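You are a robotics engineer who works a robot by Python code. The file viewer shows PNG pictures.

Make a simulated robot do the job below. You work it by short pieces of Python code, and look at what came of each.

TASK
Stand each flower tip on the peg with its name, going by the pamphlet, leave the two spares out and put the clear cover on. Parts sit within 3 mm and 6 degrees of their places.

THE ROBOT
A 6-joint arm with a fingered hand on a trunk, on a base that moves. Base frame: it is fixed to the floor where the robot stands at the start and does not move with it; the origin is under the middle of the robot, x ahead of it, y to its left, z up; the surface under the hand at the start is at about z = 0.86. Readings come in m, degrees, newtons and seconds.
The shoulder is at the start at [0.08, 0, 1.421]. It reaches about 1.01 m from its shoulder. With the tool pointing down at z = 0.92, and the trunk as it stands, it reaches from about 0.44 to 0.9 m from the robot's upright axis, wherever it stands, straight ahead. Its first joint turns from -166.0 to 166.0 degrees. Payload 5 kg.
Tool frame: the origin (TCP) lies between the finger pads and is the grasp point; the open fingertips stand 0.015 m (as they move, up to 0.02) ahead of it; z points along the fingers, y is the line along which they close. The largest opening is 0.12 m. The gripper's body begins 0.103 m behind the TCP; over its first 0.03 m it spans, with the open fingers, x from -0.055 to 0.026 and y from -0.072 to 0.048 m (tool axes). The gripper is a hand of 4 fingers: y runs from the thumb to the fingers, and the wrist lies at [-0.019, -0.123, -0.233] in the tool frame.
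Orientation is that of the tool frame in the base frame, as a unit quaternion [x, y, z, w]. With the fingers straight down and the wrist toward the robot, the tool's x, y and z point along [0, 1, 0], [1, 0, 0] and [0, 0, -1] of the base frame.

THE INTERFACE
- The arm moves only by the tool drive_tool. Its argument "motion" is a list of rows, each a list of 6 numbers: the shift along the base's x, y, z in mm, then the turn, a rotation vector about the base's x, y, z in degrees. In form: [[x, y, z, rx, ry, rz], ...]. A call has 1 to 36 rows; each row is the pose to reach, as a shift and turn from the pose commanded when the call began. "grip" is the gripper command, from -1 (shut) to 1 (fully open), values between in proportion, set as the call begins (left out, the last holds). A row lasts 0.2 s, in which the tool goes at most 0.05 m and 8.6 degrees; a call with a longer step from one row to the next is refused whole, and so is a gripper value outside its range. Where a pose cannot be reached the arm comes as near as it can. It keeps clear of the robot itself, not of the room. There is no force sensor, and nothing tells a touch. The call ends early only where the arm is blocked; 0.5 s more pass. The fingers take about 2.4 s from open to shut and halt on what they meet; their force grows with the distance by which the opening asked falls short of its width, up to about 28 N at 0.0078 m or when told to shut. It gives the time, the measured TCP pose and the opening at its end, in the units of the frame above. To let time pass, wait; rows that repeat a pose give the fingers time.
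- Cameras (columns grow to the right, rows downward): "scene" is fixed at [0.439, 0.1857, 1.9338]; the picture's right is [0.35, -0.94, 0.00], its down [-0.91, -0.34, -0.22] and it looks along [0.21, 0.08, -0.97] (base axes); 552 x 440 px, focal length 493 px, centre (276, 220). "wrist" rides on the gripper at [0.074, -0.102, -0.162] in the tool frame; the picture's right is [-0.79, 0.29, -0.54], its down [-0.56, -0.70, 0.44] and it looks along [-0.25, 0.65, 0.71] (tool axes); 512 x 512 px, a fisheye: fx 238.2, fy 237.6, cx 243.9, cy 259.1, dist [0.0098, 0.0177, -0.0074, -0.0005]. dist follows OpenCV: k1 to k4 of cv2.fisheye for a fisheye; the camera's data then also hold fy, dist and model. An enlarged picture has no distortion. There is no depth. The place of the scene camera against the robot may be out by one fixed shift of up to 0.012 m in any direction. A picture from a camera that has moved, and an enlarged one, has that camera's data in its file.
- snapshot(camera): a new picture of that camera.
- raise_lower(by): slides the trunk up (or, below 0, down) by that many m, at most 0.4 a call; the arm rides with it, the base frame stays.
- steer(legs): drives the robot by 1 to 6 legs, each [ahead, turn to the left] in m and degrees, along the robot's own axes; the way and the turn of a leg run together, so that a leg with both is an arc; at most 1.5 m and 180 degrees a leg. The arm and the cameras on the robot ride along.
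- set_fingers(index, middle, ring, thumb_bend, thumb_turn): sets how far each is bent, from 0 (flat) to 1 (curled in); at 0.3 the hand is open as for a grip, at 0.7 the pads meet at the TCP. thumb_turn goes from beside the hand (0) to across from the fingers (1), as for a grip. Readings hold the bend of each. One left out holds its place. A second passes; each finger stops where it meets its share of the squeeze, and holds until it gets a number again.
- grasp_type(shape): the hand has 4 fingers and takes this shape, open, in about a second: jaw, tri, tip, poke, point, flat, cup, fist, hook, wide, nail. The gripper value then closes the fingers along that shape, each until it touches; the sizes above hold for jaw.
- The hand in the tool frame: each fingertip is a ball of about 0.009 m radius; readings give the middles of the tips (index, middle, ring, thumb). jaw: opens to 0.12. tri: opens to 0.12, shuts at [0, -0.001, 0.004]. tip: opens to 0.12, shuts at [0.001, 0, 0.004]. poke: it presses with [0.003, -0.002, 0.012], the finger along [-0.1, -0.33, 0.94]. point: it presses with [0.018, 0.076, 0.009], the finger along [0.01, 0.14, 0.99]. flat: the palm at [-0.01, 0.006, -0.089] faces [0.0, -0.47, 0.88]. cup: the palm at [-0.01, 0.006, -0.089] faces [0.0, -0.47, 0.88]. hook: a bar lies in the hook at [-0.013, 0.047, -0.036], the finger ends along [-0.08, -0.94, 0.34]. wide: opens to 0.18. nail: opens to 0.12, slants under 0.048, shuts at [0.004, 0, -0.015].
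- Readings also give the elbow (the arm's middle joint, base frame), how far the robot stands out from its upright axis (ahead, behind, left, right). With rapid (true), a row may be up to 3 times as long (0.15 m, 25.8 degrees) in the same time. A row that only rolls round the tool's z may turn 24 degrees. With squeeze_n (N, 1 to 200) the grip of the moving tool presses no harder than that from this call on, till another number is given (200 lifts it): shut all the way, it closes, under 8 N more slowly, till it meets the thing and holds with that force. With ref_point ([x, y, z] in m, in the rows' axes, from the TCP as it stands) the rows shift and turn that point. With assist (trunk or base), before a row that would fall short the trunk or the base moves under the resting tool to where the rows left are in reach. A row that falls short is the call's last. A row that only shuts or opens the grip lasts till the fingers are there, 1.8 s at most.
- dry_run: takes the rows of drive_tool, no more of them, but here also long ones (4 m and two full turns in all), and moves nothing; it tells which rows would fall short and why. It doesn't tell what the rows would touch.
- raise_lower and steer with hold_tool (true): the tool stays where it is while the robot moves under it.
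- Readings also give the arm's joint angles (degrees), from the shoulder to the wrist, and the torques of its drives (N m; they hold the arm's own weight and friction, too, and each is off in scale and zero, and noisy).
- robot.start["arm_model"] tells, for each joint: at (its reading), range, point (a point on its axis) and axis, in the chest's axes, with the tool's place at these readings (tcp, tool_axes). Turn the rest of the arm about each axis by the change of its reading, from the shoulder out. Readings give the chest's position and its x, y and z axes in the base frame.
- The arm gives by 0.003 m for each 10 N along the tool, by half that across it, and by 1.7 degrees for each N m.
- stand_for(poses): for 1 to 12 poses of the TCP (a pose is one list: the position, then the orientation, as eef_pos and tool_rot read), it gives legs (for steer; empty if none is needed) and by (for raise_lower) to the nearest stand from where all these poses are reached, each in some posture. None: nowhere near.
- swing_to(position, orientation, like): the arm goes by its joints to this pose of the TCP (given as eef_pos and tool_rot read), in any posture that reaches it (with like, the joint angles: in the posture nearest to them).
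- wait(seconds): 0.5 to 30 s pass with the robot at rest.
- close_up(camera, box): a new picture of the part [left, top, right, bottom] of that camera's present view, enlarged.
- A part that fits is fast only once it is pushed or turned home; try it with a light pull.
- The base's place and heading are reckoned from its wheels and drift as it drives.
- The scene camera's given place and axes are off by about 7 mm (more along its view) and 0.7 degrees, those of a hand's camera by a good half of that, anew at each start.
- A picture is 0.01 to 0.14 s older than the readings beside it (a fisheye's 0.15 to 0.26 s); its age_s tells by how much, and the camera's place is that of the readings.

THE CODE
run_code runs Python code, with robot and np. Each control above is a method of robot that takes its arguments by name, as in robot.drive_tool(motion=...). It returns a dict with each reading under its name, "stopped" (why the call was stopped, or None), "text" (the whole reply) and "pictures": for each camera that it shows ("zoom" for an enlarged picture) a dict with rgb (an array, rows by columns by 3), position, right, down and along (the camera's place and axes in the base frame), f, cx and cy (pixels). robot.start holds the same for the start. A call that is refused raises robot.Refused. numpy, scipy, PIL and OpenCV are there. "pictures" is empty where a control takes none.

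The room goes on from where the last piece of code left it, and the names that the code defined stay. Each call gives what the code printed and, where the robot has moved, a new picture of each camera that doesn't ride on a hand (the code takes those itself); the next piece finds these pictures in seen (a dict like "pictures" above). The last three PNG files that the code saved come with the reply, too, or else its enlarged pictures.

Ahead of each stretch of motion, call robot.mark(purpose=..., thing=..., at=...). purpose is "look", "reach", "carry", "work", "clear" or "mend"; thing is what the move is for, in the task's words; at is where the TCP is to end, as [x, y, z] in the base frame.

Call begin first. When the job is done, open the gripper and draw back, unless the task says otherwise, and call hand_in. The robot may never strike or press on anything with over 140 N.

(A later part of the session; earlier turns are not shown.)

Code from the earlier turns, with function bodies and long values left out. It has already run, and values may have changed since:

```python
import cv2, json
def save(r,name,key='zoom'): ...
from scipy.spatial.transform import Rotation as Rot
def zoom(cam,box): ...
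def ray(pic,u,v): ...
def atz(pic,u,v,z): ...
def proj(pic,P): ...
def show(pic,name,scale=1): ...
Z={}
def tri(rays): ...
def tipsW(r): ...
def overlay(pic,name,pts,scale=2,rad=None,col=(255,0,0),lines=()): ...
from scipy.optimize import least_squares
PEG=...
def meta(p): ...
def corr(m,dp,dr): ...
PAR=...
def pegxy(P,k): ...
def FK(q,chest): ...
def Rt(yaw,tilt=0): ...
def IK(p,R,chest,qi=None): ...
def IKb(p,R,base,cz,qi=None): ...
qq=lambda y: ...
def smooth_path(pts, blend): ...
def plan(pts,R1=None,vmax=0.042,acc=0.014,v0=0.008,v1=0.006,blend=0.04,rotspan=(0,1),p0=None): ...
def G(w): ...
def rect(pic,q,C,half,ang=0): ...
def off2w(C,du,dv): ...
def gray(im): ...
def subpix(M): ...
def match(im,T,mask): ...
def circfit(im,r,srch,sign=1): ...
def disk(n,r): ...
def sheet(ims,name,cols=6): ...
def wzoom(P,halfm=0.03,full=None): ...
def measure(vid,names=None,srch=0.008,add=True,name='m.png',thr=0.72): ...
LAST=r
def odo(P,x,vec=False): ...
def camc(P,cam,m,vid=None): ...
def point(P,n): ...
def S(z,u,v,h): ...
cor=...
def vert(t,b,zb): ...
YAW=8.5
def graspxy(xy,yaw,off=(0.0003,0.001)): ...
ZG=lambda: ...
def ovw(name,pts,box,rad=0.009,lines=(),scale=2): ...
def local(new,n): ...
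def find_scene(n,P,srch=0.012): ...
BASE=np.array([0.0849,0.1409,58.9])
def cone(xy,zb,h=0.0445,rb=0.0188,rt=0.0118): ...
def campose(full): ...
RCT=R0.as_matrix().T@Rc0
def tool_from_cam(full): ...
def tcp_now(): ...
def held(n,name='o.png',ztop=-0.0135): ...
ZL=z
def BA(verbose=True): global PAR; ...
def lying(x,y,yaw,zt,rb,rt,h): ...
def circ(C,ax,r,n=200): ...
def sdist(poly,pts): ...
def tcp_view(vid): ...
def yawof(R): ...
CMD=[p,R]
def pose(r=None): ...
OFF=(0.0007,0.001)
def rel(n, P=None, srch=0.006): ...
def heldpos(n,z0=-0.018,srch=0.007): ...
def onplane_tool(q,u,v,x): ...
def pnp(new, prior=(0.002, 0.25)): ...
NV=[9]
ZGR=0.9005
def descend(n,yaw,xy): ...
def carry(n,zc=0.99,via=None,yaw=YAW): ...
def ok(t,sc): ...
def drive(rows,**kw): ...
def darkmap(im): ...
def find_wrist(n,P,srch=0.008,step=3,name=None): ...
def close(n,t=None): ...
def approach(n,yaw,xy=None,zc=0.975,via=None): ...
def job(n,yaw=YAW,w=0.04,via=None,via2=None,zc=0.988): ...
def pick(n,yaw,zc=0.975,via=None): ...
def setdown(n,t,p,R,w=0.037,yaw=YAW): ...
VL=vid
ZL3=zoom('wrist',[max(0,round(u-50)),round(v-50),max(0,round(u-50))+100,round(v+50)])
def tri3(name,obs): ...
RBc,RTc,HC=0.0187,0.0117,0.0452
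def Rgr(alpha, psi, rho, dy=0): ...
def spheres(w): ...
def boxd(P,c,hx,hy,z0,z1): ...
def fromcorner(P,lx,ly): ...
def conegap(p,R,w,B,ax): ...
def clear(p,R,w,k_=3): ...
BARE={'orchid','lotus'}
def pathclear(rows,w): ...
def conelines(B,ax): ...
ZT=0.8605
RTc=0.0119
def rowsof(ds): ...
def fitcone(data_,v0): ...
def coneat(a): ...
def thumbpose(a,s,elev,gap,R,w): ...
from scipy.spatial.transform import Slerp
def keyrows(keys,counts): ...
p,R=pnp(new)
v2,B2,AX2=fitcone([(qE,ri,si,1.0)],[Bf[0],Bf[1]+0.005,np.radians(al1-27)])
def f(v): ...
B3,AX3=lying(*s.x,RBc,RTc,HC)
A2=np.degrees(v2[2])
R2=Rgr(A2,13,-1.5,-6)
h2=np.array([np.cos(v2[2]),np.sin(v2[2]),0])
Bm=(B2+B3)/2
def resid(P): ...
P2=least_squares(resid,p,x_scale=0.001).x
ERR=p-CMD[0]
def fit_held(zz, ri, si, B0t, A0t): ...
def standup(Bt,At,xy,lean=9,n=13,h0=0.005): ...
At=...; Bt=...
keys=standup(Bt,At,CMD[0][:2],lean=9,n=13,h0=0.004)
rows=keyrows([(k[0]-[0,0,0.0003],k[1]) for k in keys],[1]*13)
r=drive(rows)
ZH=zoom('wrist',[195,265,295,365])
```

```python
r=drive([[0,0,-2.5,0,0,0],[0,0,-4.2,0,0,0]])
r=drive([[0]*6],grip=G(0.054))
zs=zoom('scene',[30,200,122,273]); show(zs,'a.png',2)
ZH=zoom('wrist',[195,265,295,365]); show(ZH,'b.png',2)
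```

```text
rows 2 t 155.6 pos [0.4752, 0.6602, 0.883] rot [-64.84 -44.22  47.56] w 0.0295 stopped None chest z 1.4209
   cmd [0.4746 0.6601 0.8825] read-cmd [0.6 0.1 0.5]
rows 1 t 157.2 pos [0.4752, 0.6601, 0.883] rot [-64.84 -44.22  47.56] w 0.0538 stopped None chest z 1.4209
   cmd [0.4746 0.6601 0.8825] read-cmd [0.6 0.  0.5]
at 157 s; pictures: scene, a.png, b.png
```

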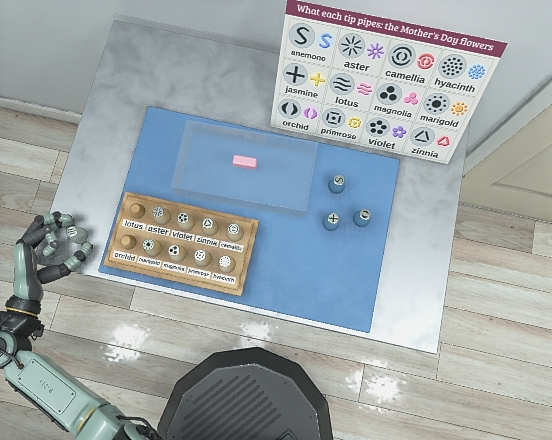

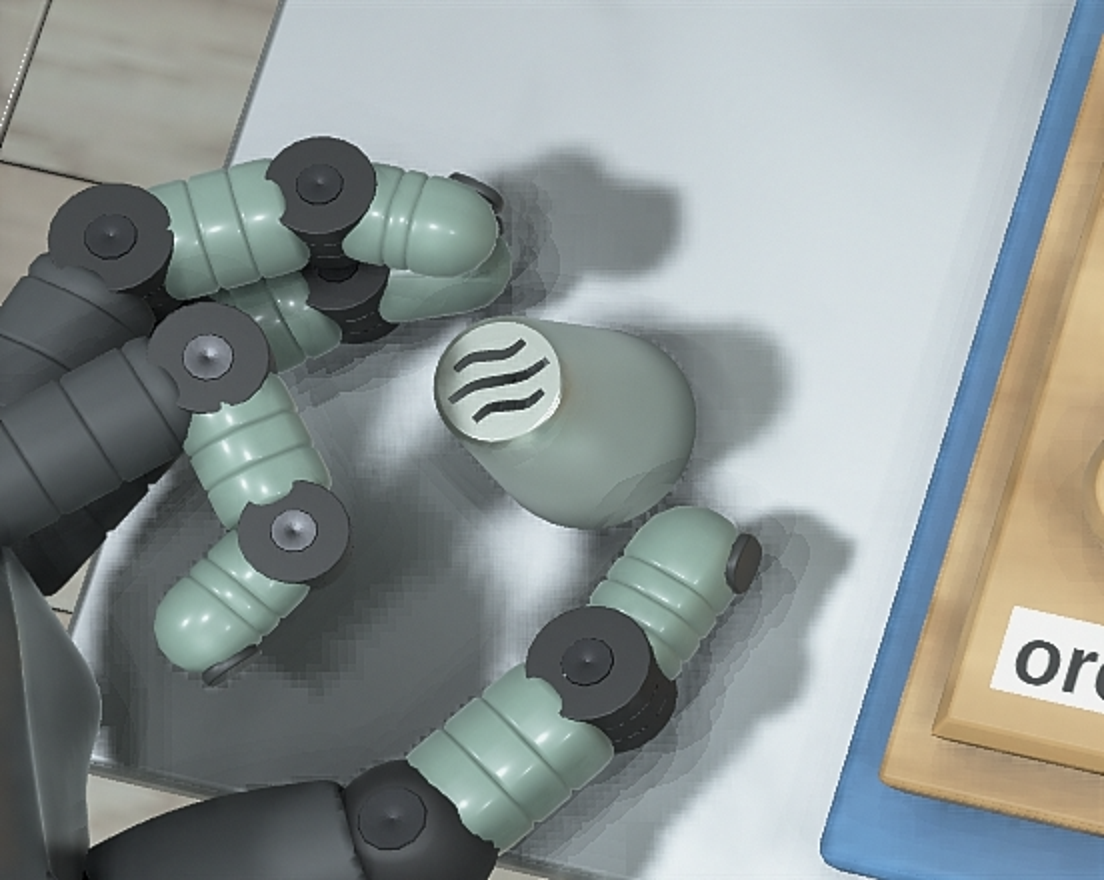

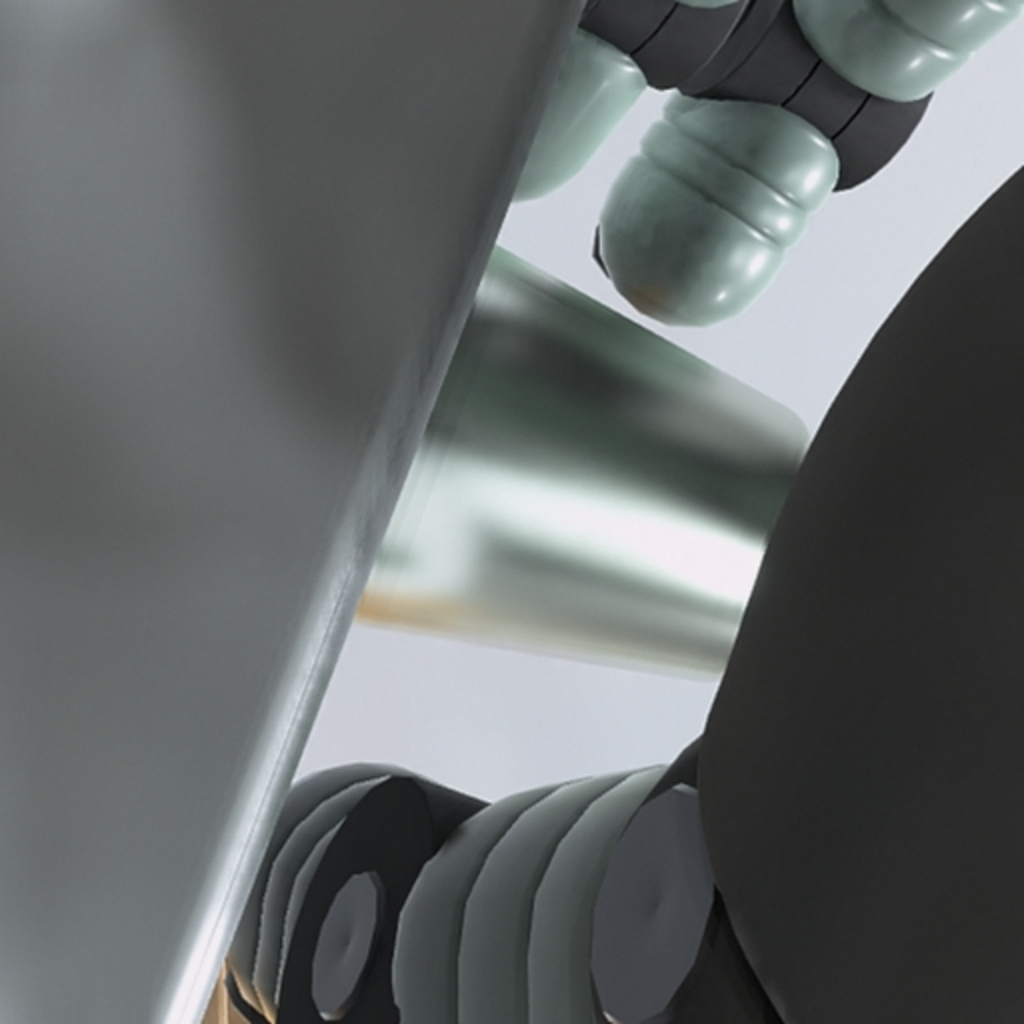

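```python
Z['st']=zs; ztop_t=ZT+PAR['ztop'][0]-PAR['zmat'][0]
Pt_,a,sc=find_scene('t_lotus',S('st',498,381,ztop_t),0.004); print(Pt_,a,sc,S('st',592,424,ZT))
xyL=Pt_[:2]; YL=52; g=graspxy(xyL,YL,OFF); zL=ZGR-(PAR['zmat'][0]-ZT); print(zL)
p,R=pose(); Rend=Rot.from_matrix(Rt(YL)); sl=Slerp([0,1],Rot.concatenate([R,Rend])); keys=[]
for u in np.linspace(0,1,12)[1:]:
    P_=p+(np.r_[g,zL]-p)*u+[0,0,0.006*np.sin(np.pi*u)]; keys.append((P_,sl(u).as_matrix()))
def gapall(P_,R_,w):
    o=[]
    for k,(a,r_) in spheres(w).items():
        Q=P_+R_@a; h=np.clip(Q[2]-ZT,0,HC); dd=np.array([np.linalg.norm(Q[:2]-xyL)-(RBc+(RTc-RBc)*h/HC),Q[2]-ZT-HC]); o.append((round(float(np.linalg.norm(np.maximum(dd,0))+min(dd.max(),0)-r_)*1000,1),k))
    return sorted(o)[:2]
for P_,R_ in keys: print(P_.round(4),gapall(P_,R_,0.054),clear(P_,R_,0.054,2))
rows=keyrows(keys,[1]*11); print(robot.dry_run(motion=rows)['text'])
```

```text
[0.47595414 0.66292008 0.90454472] 30 0.9160259366035461 [0.47662919 0.66331352 0.8605    ]
0.886925776139813
[0.4747 0.6602 0.8846] [(8.6, 'itip'), (10.6, 'mtip')] [(6.3, 'itip', 'table'), (8.7, 'ttip', 'table')]
[0.4748 0.6604 0.8865] [(9.1, 'itip'), (11.3, 'mtip')] [(8.3, 'itip', 'table'), (10.4, 'ttip', 'table')]
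[0.4749 0.6605 0.8882] [(9.5, 'itip'), (12.0, 'mtip')] [(10.1, 'itip', 'table'), (12.0, 'ttip', 'table')]
[0.4751 0.6607 0.8895] [(10.0, 'itip'), (12.6, 'mtip')] [(11.6, 'itip', 'table'), (13.3, 'ttip', 'table')]
[0.4752 0.6608 0.8904] [(10.4, 'itip'), (13.0, 'mtip')] [(12.8, 'itip', 'table'), (14.3, 'ttip', 'table')]
[0.4753 0.661  0.8908] [(10.8, 'itip'), (13.3, 'mtip')] [(13.5, 'itip', 'table'), (14.8, 'ttip', 'table')]
[0.4754 0.6611 0.8908] [(11.1, 'itip'), (13.4, 'mtip')] [(13.9, 'itip', 'table'), (15.0, 'ttip', 'table')]
[0.4755 0.6613 0.8902] [(11.4, 'itip'), (13.3, 'ttip')] [(13.9, 'itip', 'table'), (14.9, 'ttip', 'table')]
[0.4757 0.6614 0.8894] [(11.6, 'itip'), (13.1, 'ttip')] [(13.7, 'itip', 'table'), (14.4, 'ttip', 'table')]
[0.4758 0.6616 0.8882] [(11.8, 'itip'), (12.8, 'mtip')] [(13.2, 'itip', 'table'), (13.8, 'ttip', 'table')]
[0.4759 0.6617 0.8869] [(12.0, 'itip'), (12.3, 'mtip')] [(12.6, 'itip', 'table'), (12.6, 'mtip', 'table')]
every row is in reach
fingertips at the last pose, as now bent (base frame): [[0.489, 0.698, 0.883], [0.507, 0.684, 0.883], [0.497, 0.636, 0.954], [0.453, 0.633, 0.885]]
at 157 s; pictures: scene, 736_zoom.png
```

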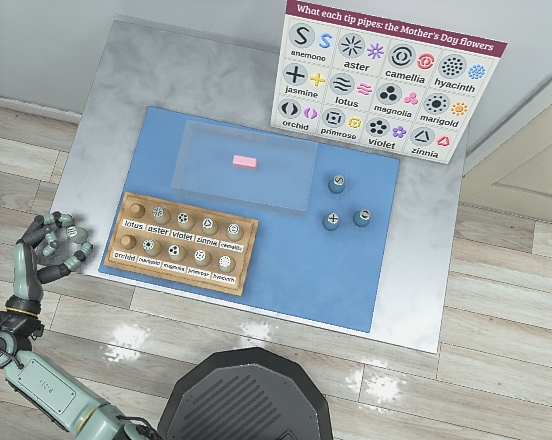

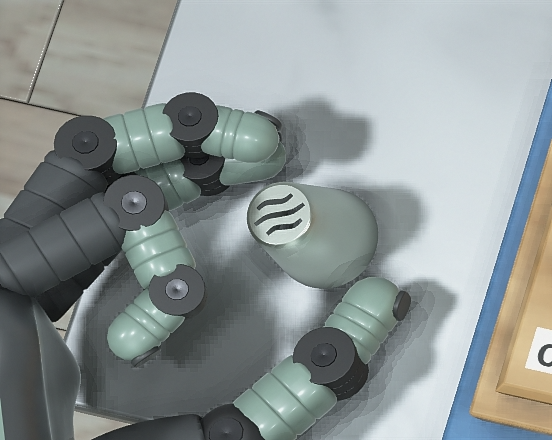

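```python
K=[(k[0]-np.array([0.0005,0.001,0])*(i+1)/11,k[1]) for i,k in enumerate(keys)]
r=drive(keyrows(K,[1]*10+[2]))
Q,t,sc=rel('t_lotus',np.r_[xyL,ztop_t-0.0002]); ovw('o1.png',[],[185,255,335,405])
if sc>0.7 and abs(t[0]-0.0005)<0.0035 and abs(t[1])<0.004:
    rows=[[0]*6]
    if abs(t[0]-0.0005)>0.0012:
        d=CMD[1].apply([0.8*(t[0]-0.0005),0,0])*1000; d[2]=0; rows=[[*d,0,0,0]]*6
    r=drive(rows,grip=G(0.0226),squeeze_n=7); t,a,sc=heldpos('t_lotus'); print('held',(t*1000).round(1),a,round(sc,2)); ovw('o0.png',[],[185,255,335,405])
```

```text
rows 12 t 159.8 pos [0.4749, 0.6618, 0.8891] rot [ 0.08 -0.25 52.08] w 0.0543 stopped None chest z 1.4206
   cmd [0.4754 0.6607 0.8869] read-cmd [-0.5  1.1  2.2]
rel t_lotus [ -2.1   1.9 -17.4] ang 30 score 0.95 -> world [0.4782 0.6609 0.9043]
rows 6 t 161.5 pos [0.4756, 0.6608, 0.8883] rot [-0.17 -0.34 51.93] w 0.0252 stopped None chest z 1.4206
   cmd [0.477  0.6594 0.8869] read-cmd [-1.4  1.4  1.4]
held [  0.1   1.8 -18. ] 30 0.89
at 161 s; pictures: scene, o1.png, o0.png
```

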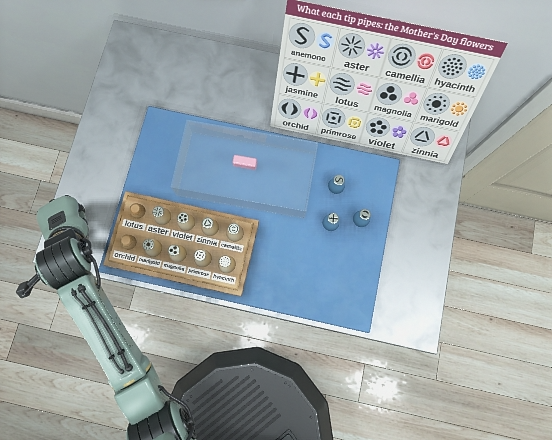

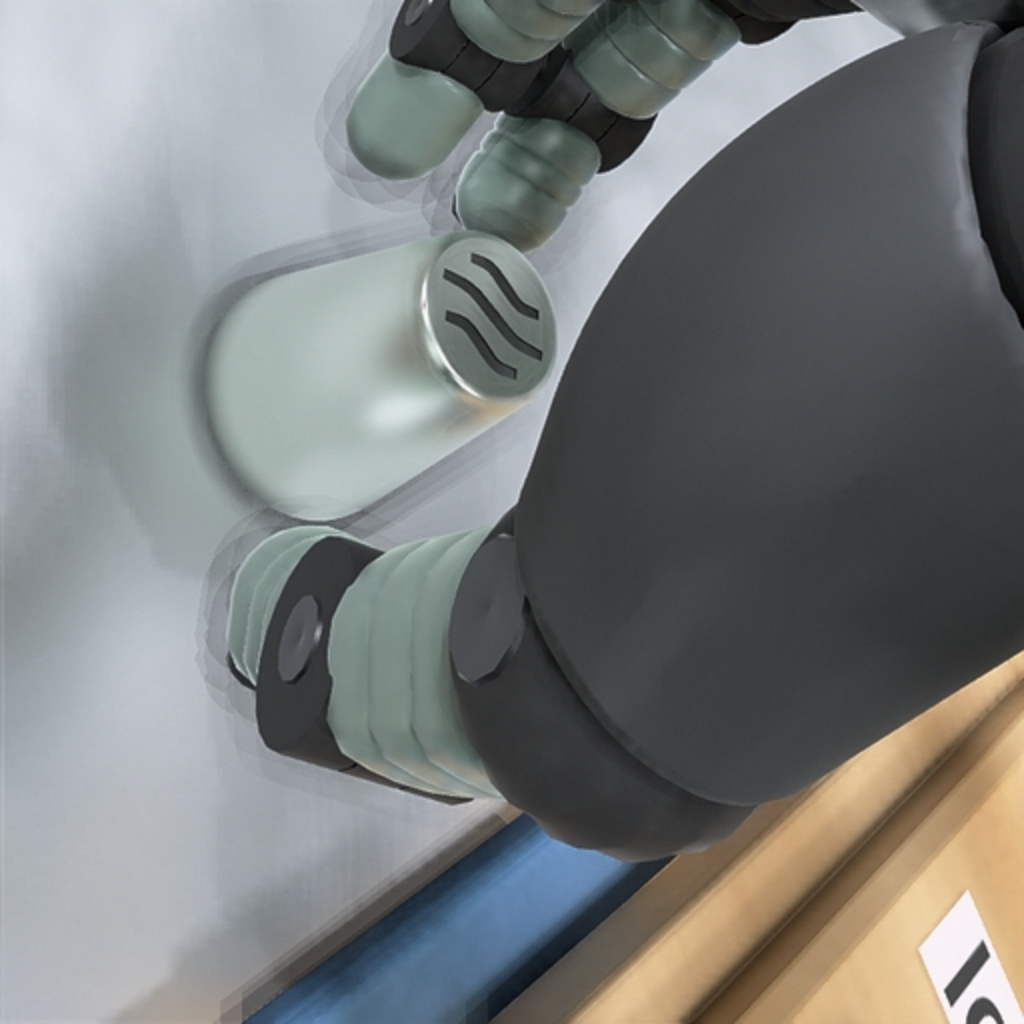

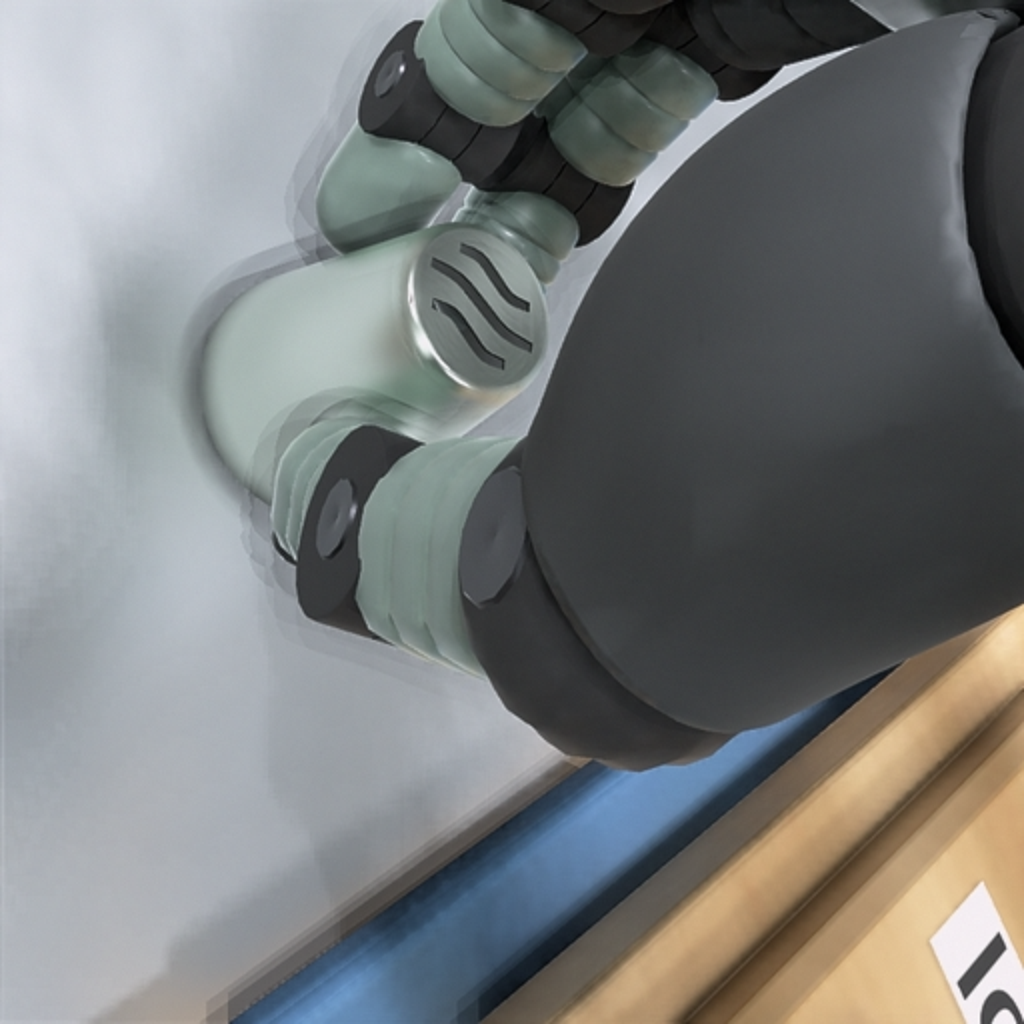

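```python
t,sc,p,R=carry('lotus',zc=0.98)
if ok(t,sc): setdown('lotus',t,p,R,w=0.039); BARE.discard('lotus')
```

```text
rows 13 t 164.4 pos [0.5699, 0.5514, 0.961] rot [-0.24 -0.24  8.6 ] w 0.0251 stopped None chest z 1.4206
   cmd [0.5683 0.5511 0.959 ] read-cmd [1.6 0.3 2. ]
held [ -0.    1.5 -18. ] 342 0.89
L_lotus(-1.0,1.5;0.91) L_aster(-1.1,2.5;0.91) L_zinnia(-1.2,4.4;0.90) L_camellia(-1.3,5.0;0.79) L_orchid(0.2,1.7;0.89) L_marigold(0.1,2.6;0.87) L_magnolia(0.0,3.5;0.87) L_primrose(-0.1,4.4;0.89) L_hyacinth(-0.1,5.0;0.77) p_orchid(-0.5,1.9;0.76) 
pnp [0.5699 0.551  0.9635] minus cmd [ 1.6 -0.   4.5] [-0.27 -0.19  8.44] n 10 cost 2.2
correction [-1.3  0.3]
rows 4 t 165.7 pos [0.5672, 0.5517, 0.9251] rot [-0.32 -0.32  8.6 ] w 0.0251 stopped None chest z 1.4206
   cmd [0.567  0.5513 0.926 ] read-cmd [ 0.2  0.4 -0.9]
rows 1 t 167.2 pos [0.5671, 0.5517, 0.925] rot [-0.32 -0.32  8.6 ] w 0.0395 stopped None chest z 1.4206
   cmd [0.567  0.5513 0.926 ] read-cmd [ 0.1  0.4 -1. ]
let go [ -0.6   1.  -18. ] 162 0.96
at 167 s; pictures: scene, o1.png, o2.png
```

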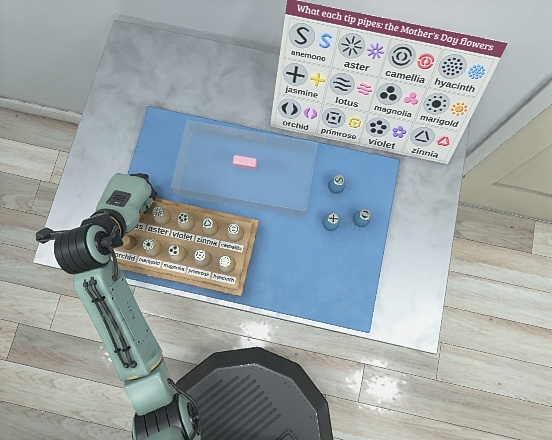

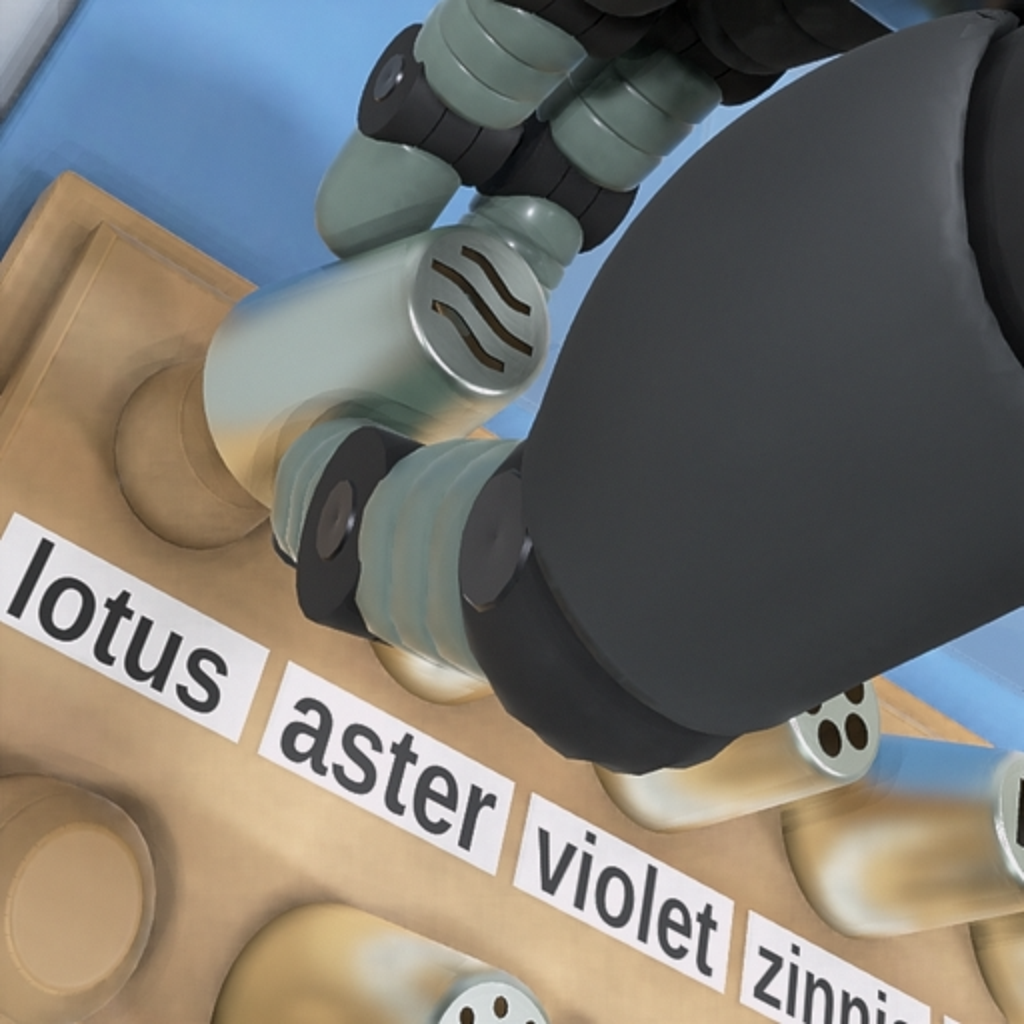

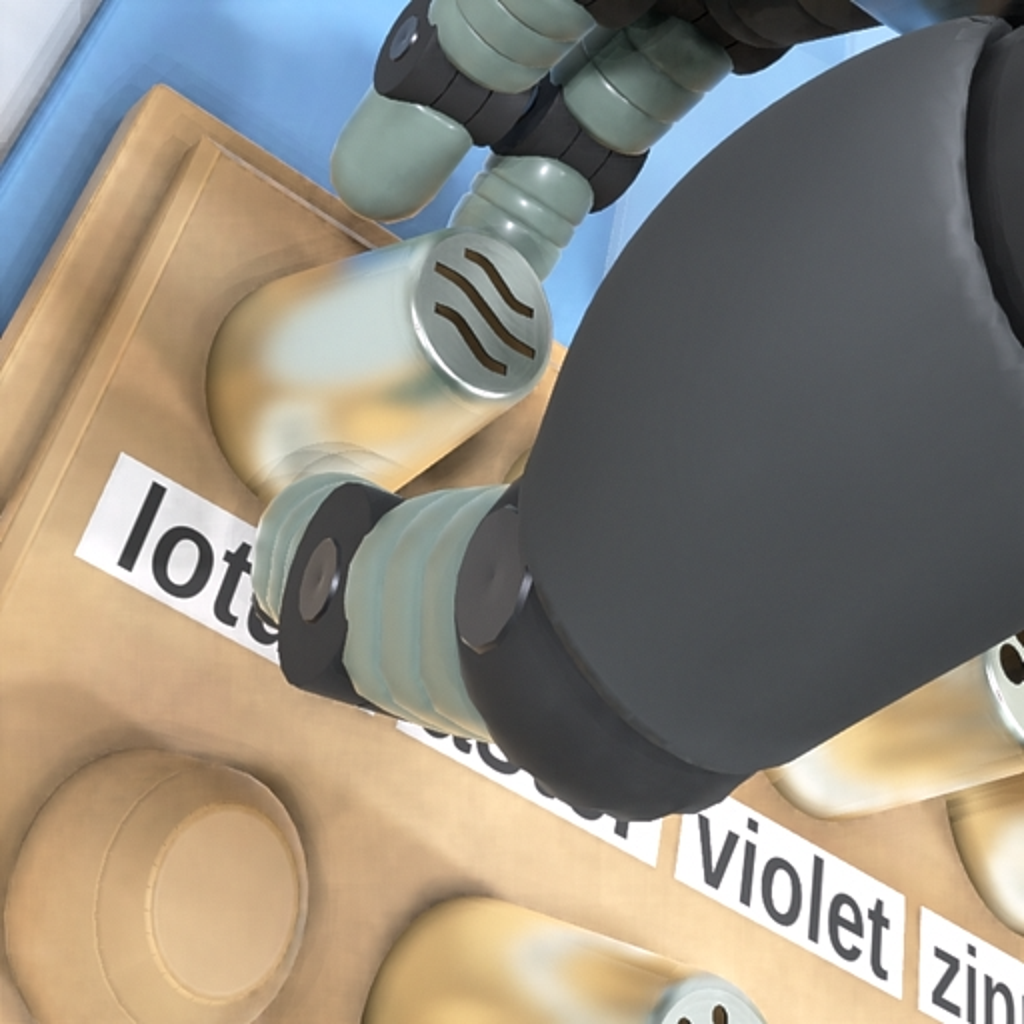

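```python
t,sc=pick('orchid',YAW)
Z['bA']=zoom('scene',[100,185,192,258]); Z['bB']=zoom('scene',[175,205,267,278]); Z['bH']=zoom('scene',[170,235,262,308]); Z['bI']=zoom('scene',[95,215,187,288])
zz=zoom('scene',[95,180,270,310]); show(zz,'a.png',2)
for n in PEG:
    if n=='orchid': continue
    P=np.r_[pegxy(PAR,n),PAR['zlab']+PAR['ztop']-PAR['zmat']]; Q,a,s_=find_scene('t_'+n,P,0.004); print(n,((Q-P)[:2]*1000).round(1),round(s_,2))
show(zz,'a.png',2)
```

```text
rows 17 t 171.0 pos [0.7349, 0.0922, 0.9397] rot [-0.16 -0.16  8.6 ] w 0.0445 stopped None chest z 1.4206
   cmd [0.7358 0.0917 0.94  ] read-cmd [-0.9  0.5 -0.3]
rel t_orchid [-0.5  1.4 22. ] ang 180 score 0.98 -> world [0.7373 0.0913 0.918 ]
rows 4 t 172.2 pos [0.7352, 0.0916, 0.8994] rot [-0.24 -0.24  8.6 ] w 0.0445 stopped None chest z 1.4206
   cmd [0.7359 0.0914 0.9005] read-cmd [-0.7  0.2 -1.1]
rel t_orchid [ -0.1   2.2 -17.5] ang 0 score 0.96 -> world [0.7381 0.0917 0.918 ]
rows 1 t 173.7 pos [0.7354, 0.0916, 0.8994] rot [-0.32 -0.32  8.6 ] w 0.0247 stopped None chest z 1.4206
   cmd [0.7359 0.0914 0.9005] read-cmd [-0.5  0.2 -1.1]
held [  0.    1.2 -18. ] 180 0.94
lotus [-1.   0.4] 0.95
aster [ 0.4 -0.8] 0.96
violet [-0.8 -0.8] 0.96
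zinnia [-1.   0.5] 0.94
camellia [-1.  -0.6] 0.94
marigold [-0.8 -0.4] 0.96
magnolia [-0.7 -0.5] 0.96
primrose [ 0.8 -0.4] 0.96
hyacinth [-0.5  0.7] 0.96
at 174 s; pictures: scene, o0.png, a.png
```

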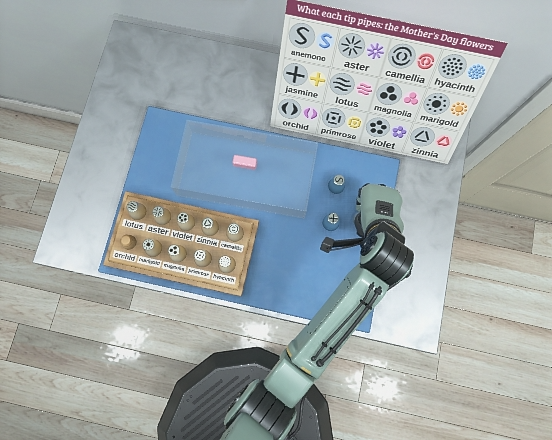

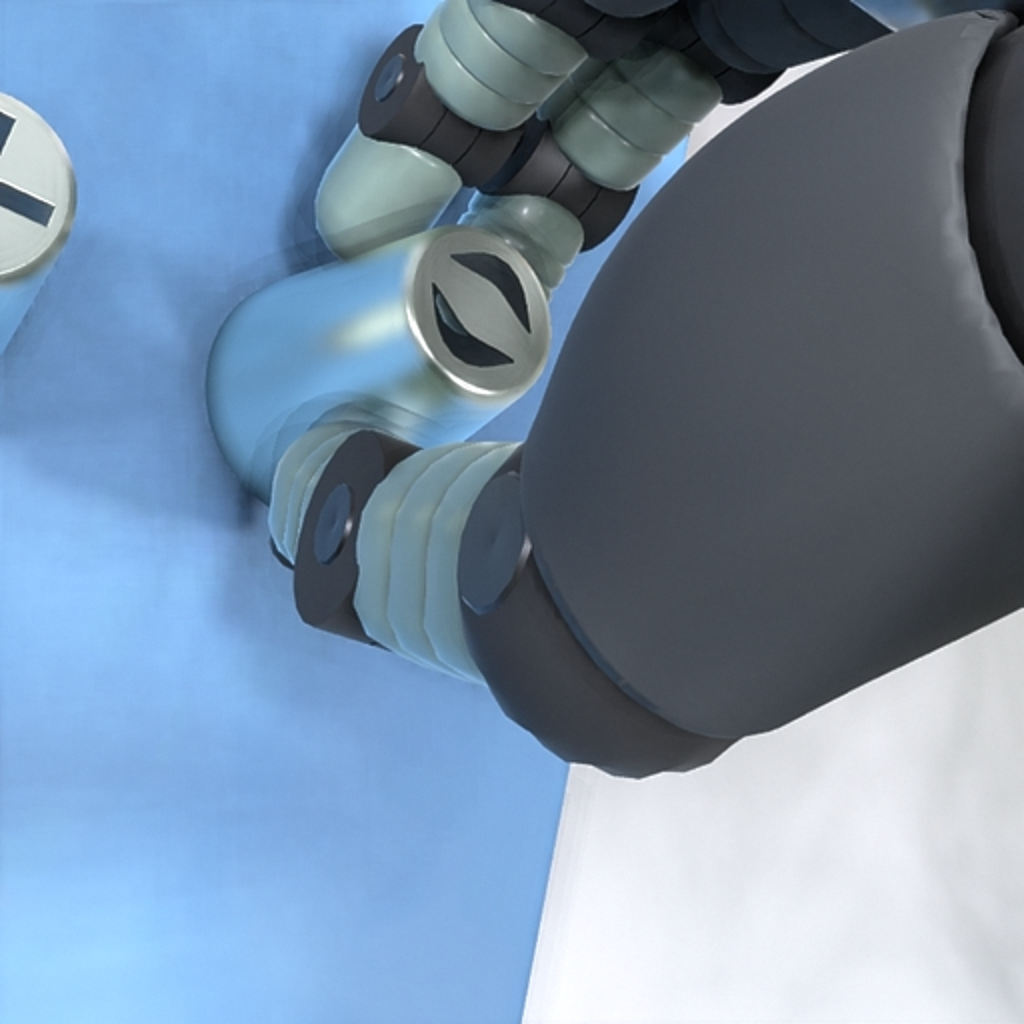

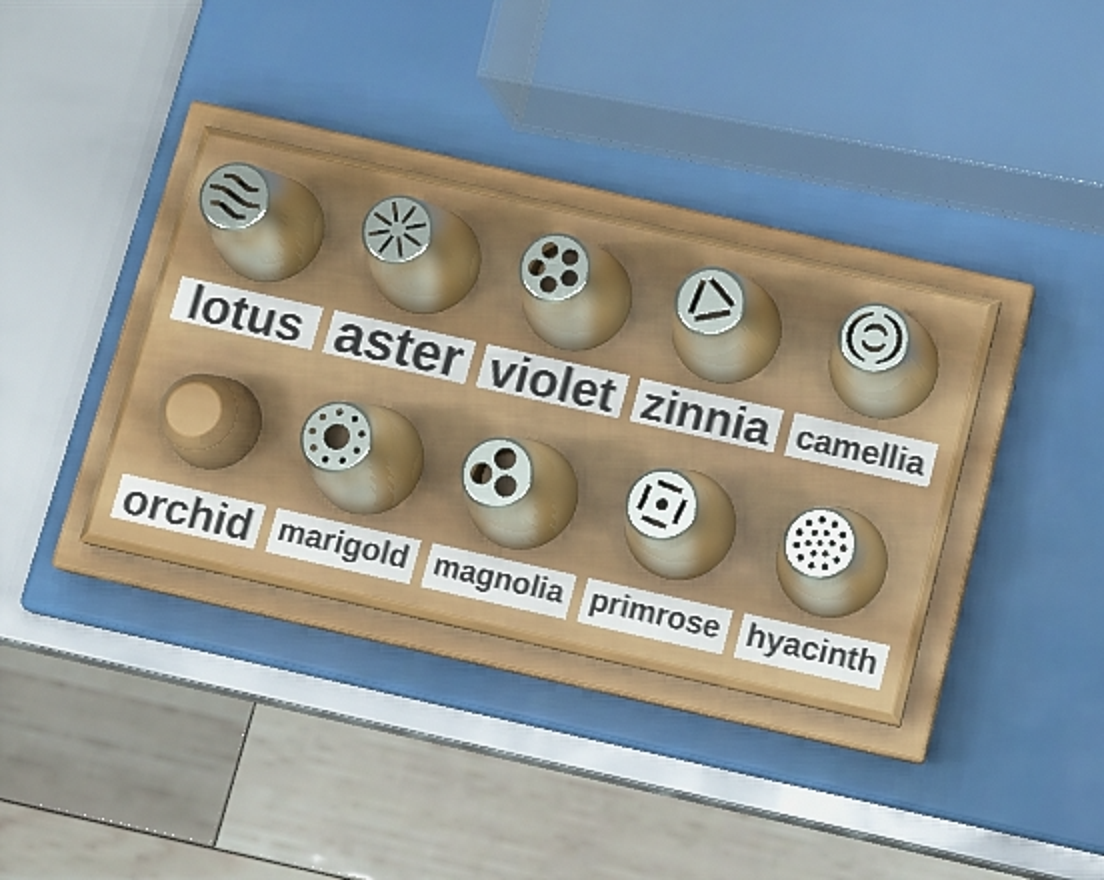

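```python
Z['k1']=zoom('scene',[165,108,257,181]); Z['k2']=zoom('scene',[165,150,257,223]); Z['k3']=zoom('scene',[240,125,332,198]); Z['k4']=zoom('scene',[240,160,332,233]); Z['kh']=zoom('scene',[200,125,292,198])
for a,b in (('k1','c1'),('k3','c3')):
    print('cover shift px',cv2.phaseCorrelate(gray(np.array(Z[a]['rgb']).astype(np.uint8)),gray(np.array(Z[b]['rgb']).astype(np.uint8)))[0])
t,sc,p,R=carry('orchid',zc=0.988)
if ok(t,sc): setdown('orchid',t,p,R,w=0.038); BARE.discard('orchid')
show(Z['kh'],'kh.png',2)
```

```text
cover shift px (0.0007498747831959918, -0.016727425388637585)
cover shift px (-0.004051891703511501, 0.003667434950614279)
rows 19 t 177.9 pos [0.4994, 0.541, 0.9613] rot [-0.24 -0.24  8.6 ] w 0.021 stopped None chest z 1.4206
   cmd [0.4992 0.5405 0.959 ] read-cmd [0.2 0.5 2.3]
held [  0.9  -0.8 -18. ] 180 0.95
L_lotus(-0.7,1.0;0.73) L_orchid(-0.1,1.2;0.93) L_marigold(-0.2,1.6;0.93) L_magnolia(-0.3,2.0;0.92) L_primrose(-0.3,2.5;0.93) L_hyacinth(-0.4,3.0;0.93) 
pnp [0.4994 0.5407 0.9619] minus cmd [0.2 0.2 2.9] [-0.44 -0.24  8.42] n 6 cost 0.5
correction [-0. -0.]
rows 4 t 179.1 pos [0.4989, 0.542, 0.9273] rot [-0.24 -0.24  8.6 ] w 0.021 stopped None chest z 1.4206
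   cmd [0.4992 0.5405 0.926 ] read-cmd [-0.3  1.5  1.3]
rows 1 t 180.4 pos [0.4986, 0.5419, 0.9275] rot [-0.32 -0.32  8.6 ] w 0.0349 stopped None chest z 1.4206
   cmd [0.4992 0.5405 0.926 ] read-cmd [-0.6  1.4  1.5]
let go [  0.3  -0.7 -18. ] 180 0.97
at 180 s; pictures: scene, o1.png, o2.png, kh.png
```

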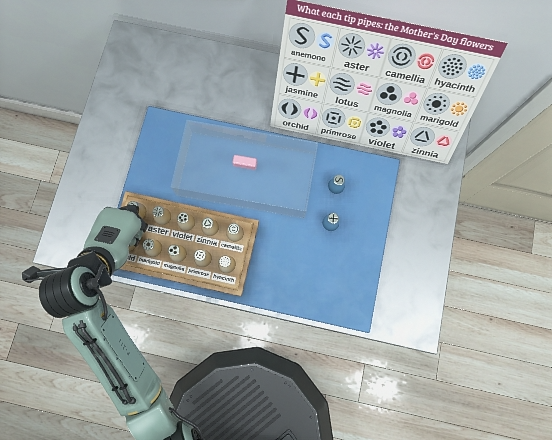

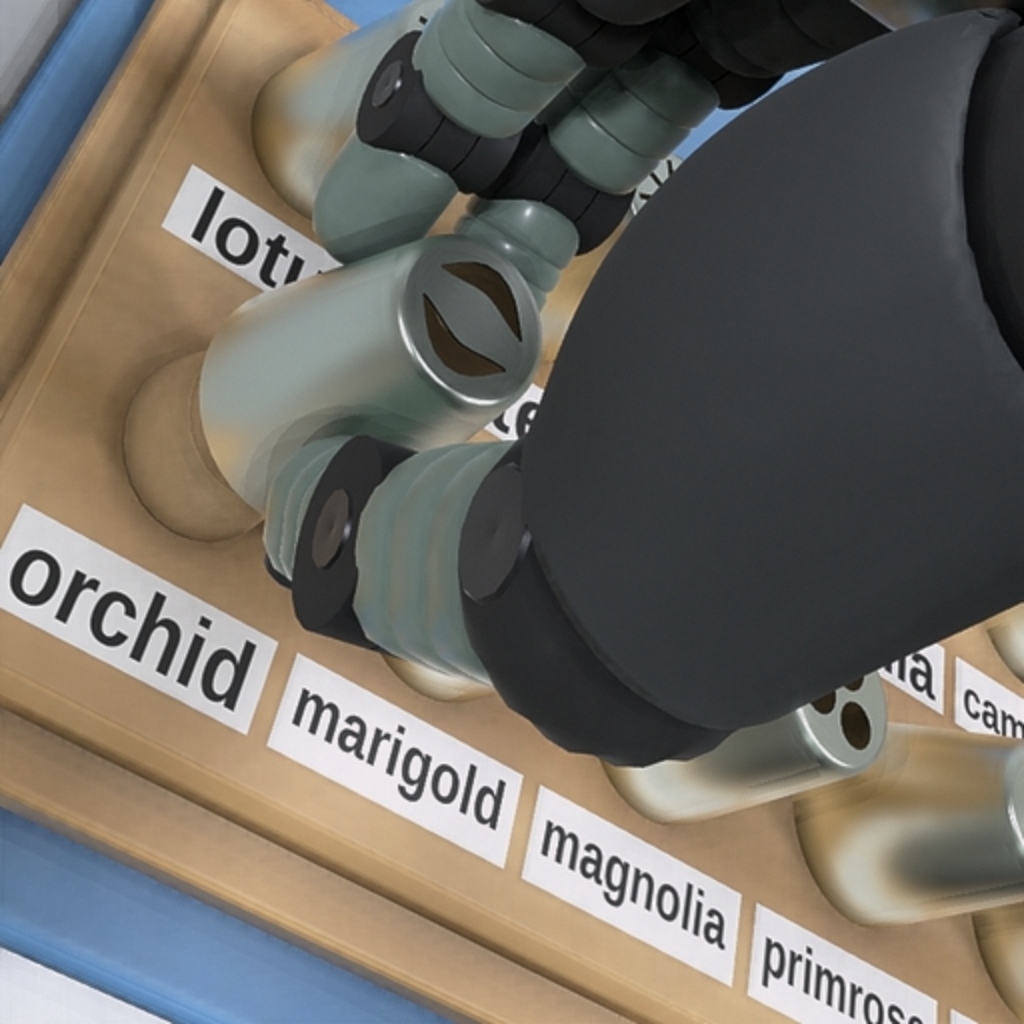

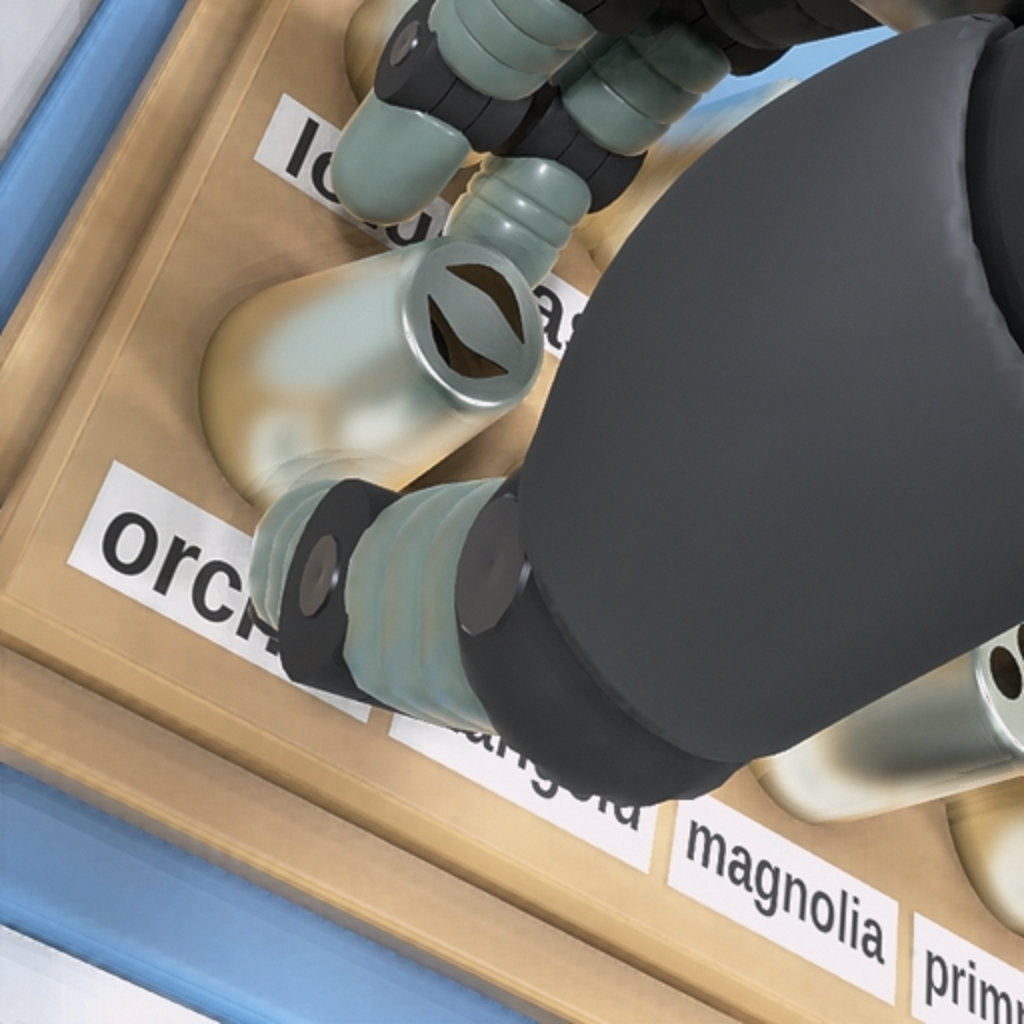

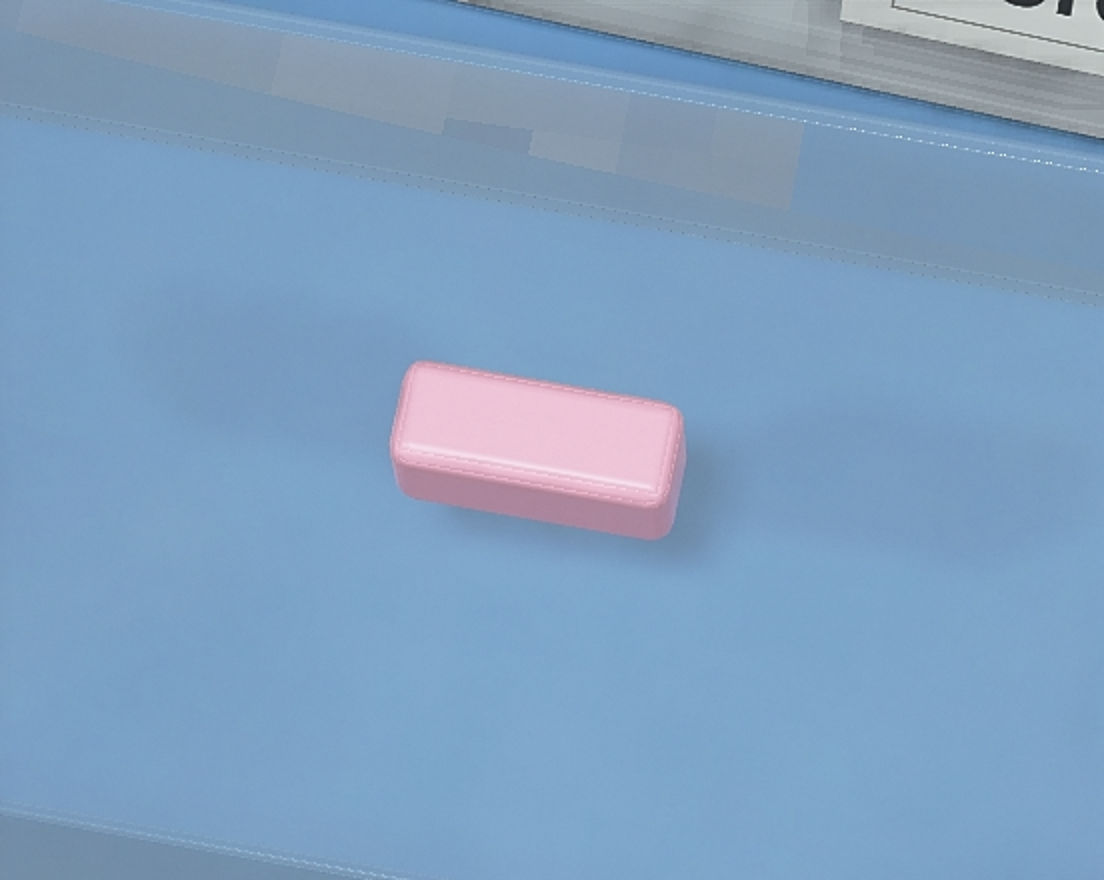

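```python
vid=NV[0]; NV[0]+=1; new=measure(vid,name=None,srch=0.005); sd=BA(False); print({k:PAR[k].round(4) for k in('ztop','zmat','zpeg','zlab','board','w_p','w_r')})
zm=PAR['zmat'][0]
def rectfit(C):
    c=np.mean(list(C.values()),0); d=(C['FL']-C['FR'])+(C['BL']-C['BR']); e=(C['BL']-C['FL'])+(C['BR']-C['FR'])
    return c,np.degrees(np.arctan2(-d[0],d[1])),np.degrees(np.arctan2(e[1],e[0])),np.linalg.norm(d)/2,np.linalg.norm(e)/2
CB={}; CT={}
for k,(t_,b_) in cor.items():
    B_,h,d=vert(t_,b_,zm); CB[k]=B_; CT[k]=h
print('cover',rectfit(CB),CT)
hT=np.mean(list(CT.values())); print('cover top',rectfit({k:S(*cor[k][0],hT) for k in cor}))
qI=camc(PAR,'s',meta(Z['I'])); qB=camc(PAR,'w',meta(ZL3),VL); qA1=camc(PAR,'w',meta(ZL),6)
zs_=tri3('step FL',[(qB,726,854),(qI,152,554),(qA1,810,707)])[2]; tri3('ledge FL',[(qB,577,899),(qI,101,597),(qA1,708,752)])
ST={'BL':S('A',331,124,zs_),'BR':S('B',944,218,zs_),'FR':S('H',813,666,zs_),'FL':S('I',152,553,zs_)}; print('step',rectfit(ST))
OT={'BL':S('A',307,76,0.886),'BR':S('B',1009,186,0.886),'FR':S('H',859,740,0.886),'FL':S('I',99,601,0.886)}; print('outer',rectfit(OT))
for h in (0.962,0.966,0.97): print(h,S('kh',538,428,h).round(4))
print('inner corner FL',S('c2',160,541,zm).round(4),'outer',CB['FL'].round(4))
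for z_ in (0.97,1.02,1.045): print(z_,IKb([0.541,0.438,z_],Rt(8.6),BASE,1.42)[0].round(0))
```

```text
L_magnolia(0.8,0.2;0.96) L_primrose(0.9,0.1;0.95) L_hyacinth(1.0,0.1;0.95) 
{'ztop': array([0.9181]), 'zmat': array([0.874]), 'zpeg': array([0.9236]), 'zlab': array([0.8995]), 'board': array([0.5505, 0.4397, 0.1523, 0.0699, 0.054 ]), 'w_p': array([ 0.0001, -0.005 ,  0.0094]), 'w_r': array([-0.0014, -0.0084, -0.0012])}
cover (array([0.73967389, 0.36879958, 0.87402524]), np.float64(11.114986166626025), np.float64(11.375447677997718), np.float64(0.2904340491329327), np.float64(0.15532692125731667)) {'FL': np.float64(0.9410252405417273), 'BL': np.float64(0.9405252405417274), 'FR': np.float64(0.9415252405417273), 'BR': np.float64(0.9420252405417272)}
cover top (array([0.7398874 , 0.36850909, 0.94127524]), np.float64(11.118441848218813), np.float64(11.196108206006526), np.float64(0.2899287092241215), np.float64(0.15516421467492858))
step FL [0.4464 0.5674 0.8932] [0.0007 0.0006 0.0002]
ledge FL [0.4363 0.5752 0.8864] [0.0005 0.0004 0.0001]
step (array([0.54200423, 0.43878836, 0.89323632]), np.float64(8.696997665994578), np.float64(8.777516151433112), np.float64(0.28423108018517357), np.float64(0.14886995246276383))
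outer (array([0.54185324, 0.43845494, 0.886     ]), np.float64(8.704746124777431), np.float64(8.936714968305834), np.float64(0.30355747755393564), np.float64(0.1686245790289782))
0.962 [0.741  0.3689 0.962 ]
0.966 [0.7398 0.3682 0.966 ]
0.97 [0.7385 0.3674 0.97  ]
inner corner FL [0.639  0.4928 0.874 ] outer [0.6355 0.4959 0.874 ]
0.97 [ 26.   4.   0. 126. -14. -95.  19.]
1.02 [  26.    9.    0.  130.  -15. -104.   16.]
1.045 [  26.   11.    0.  132.  -15. -108.   15.]
at 180 s; pictures: 866_zoom.png, 867_zoom.png, 868_zoom.png
```

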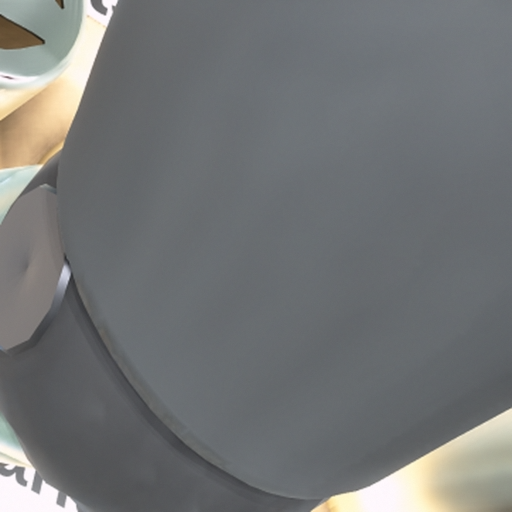

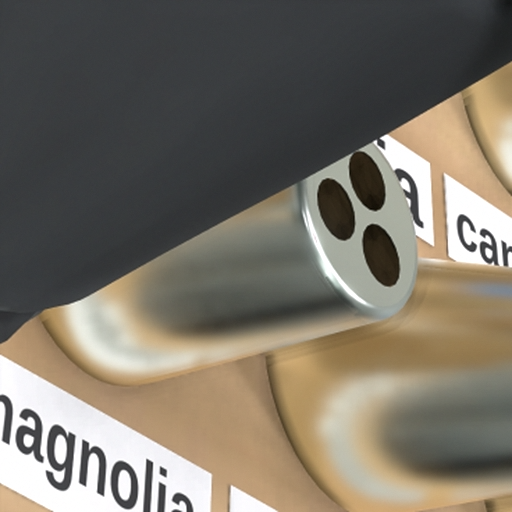

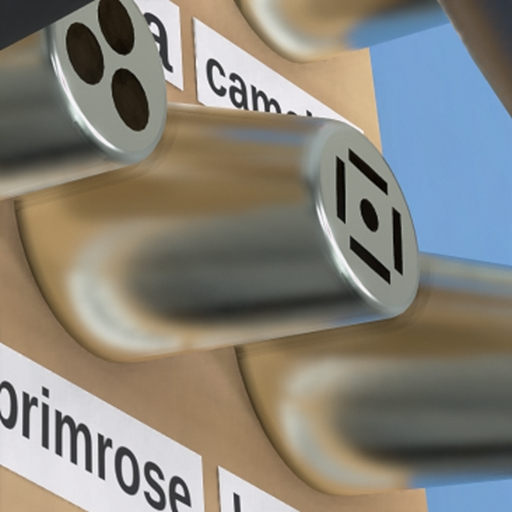

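```python
CC=np.array([0.7398,0.3686]); CY=11.15; SC_=np.array([0.5420,0.4387]); SY=8.72; ZH_=0.958
g=graspxy(CC,CY,(0.0003,0.0)); p,R=pose()
robot.mark(purpose='reach',thing='clear cover',at=[*g,ZH_])
r=drive(plan([[p[0],p[1],0.985],[*g,1.005],[*g,ZH_]],Rt(CY),blend=[0.02,0.025],rotspan=(0.15,0.85),v1=0.004),grip=G(0.044))
def boxlines(c,yaw,L,Wd,z0,z1,Rm=None):
    a=np.radians(yaw); ex=np.array([np.cos(a),np.sin(a),0]); ey=np.array([-np.sin(a),np.cos(a),0]); c=np.r_[c[:2],0]
    cs=[c+sx*ex*Wd/2+sy*ey*L/2 for sx,sy in((-1,1),(1,1),(1,-1),(-1,-1),(-1,1))]; out=[]
    seg=lambda A,B:np.linspace(A,B,12)
    for z_ in (z0,z1):
        for i in range(4): out.append(seg(cs[i]+[0,0,z_],cs[i+1]+[0,0,z_]))
    return out
z=ovw('o1.png',tipsW(LAST)[[0,1,3]],[185,255,335,405],lines=boxlines(CC,CY,0.0495,0.019,0.9413,0.966))
vid=NV[0]; NV[0]+=1; full=robot.snapshot(camera='wrist')['pictures']['wrist']; show(full,'w.png',2)
for n in PEG:
    P=np.r_[pegxy(PAR,n),PAR['zlab']+PAR['ztop']-PAR['zmat']]
    if n in('orchid','lotus','marigold'): Q,a,s_=find_scene('t_'+n,P,0.004); print(n,((Q-P)[:2]*1000).round(1),round(s_,2))
show(full,'w.png',2)
```

```text
rows 13 t 183.5 pos [0.7403, 0.3684, 0.9571] rot [ 0.08 -0.08 11.28] w 0.0414 stopped None chest z 1.4206
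   cmd [0.7399 0.3683 0.958 ] read-cmd [ 0.4  0.1 -0.9]
lotus [-1.   0.4] 0.95
orchid [-0.9  0.4] 0.94
marigold [-0.8 -0.4] 0.96
at 183 s; pictures: scene, o1.png, w.png
```

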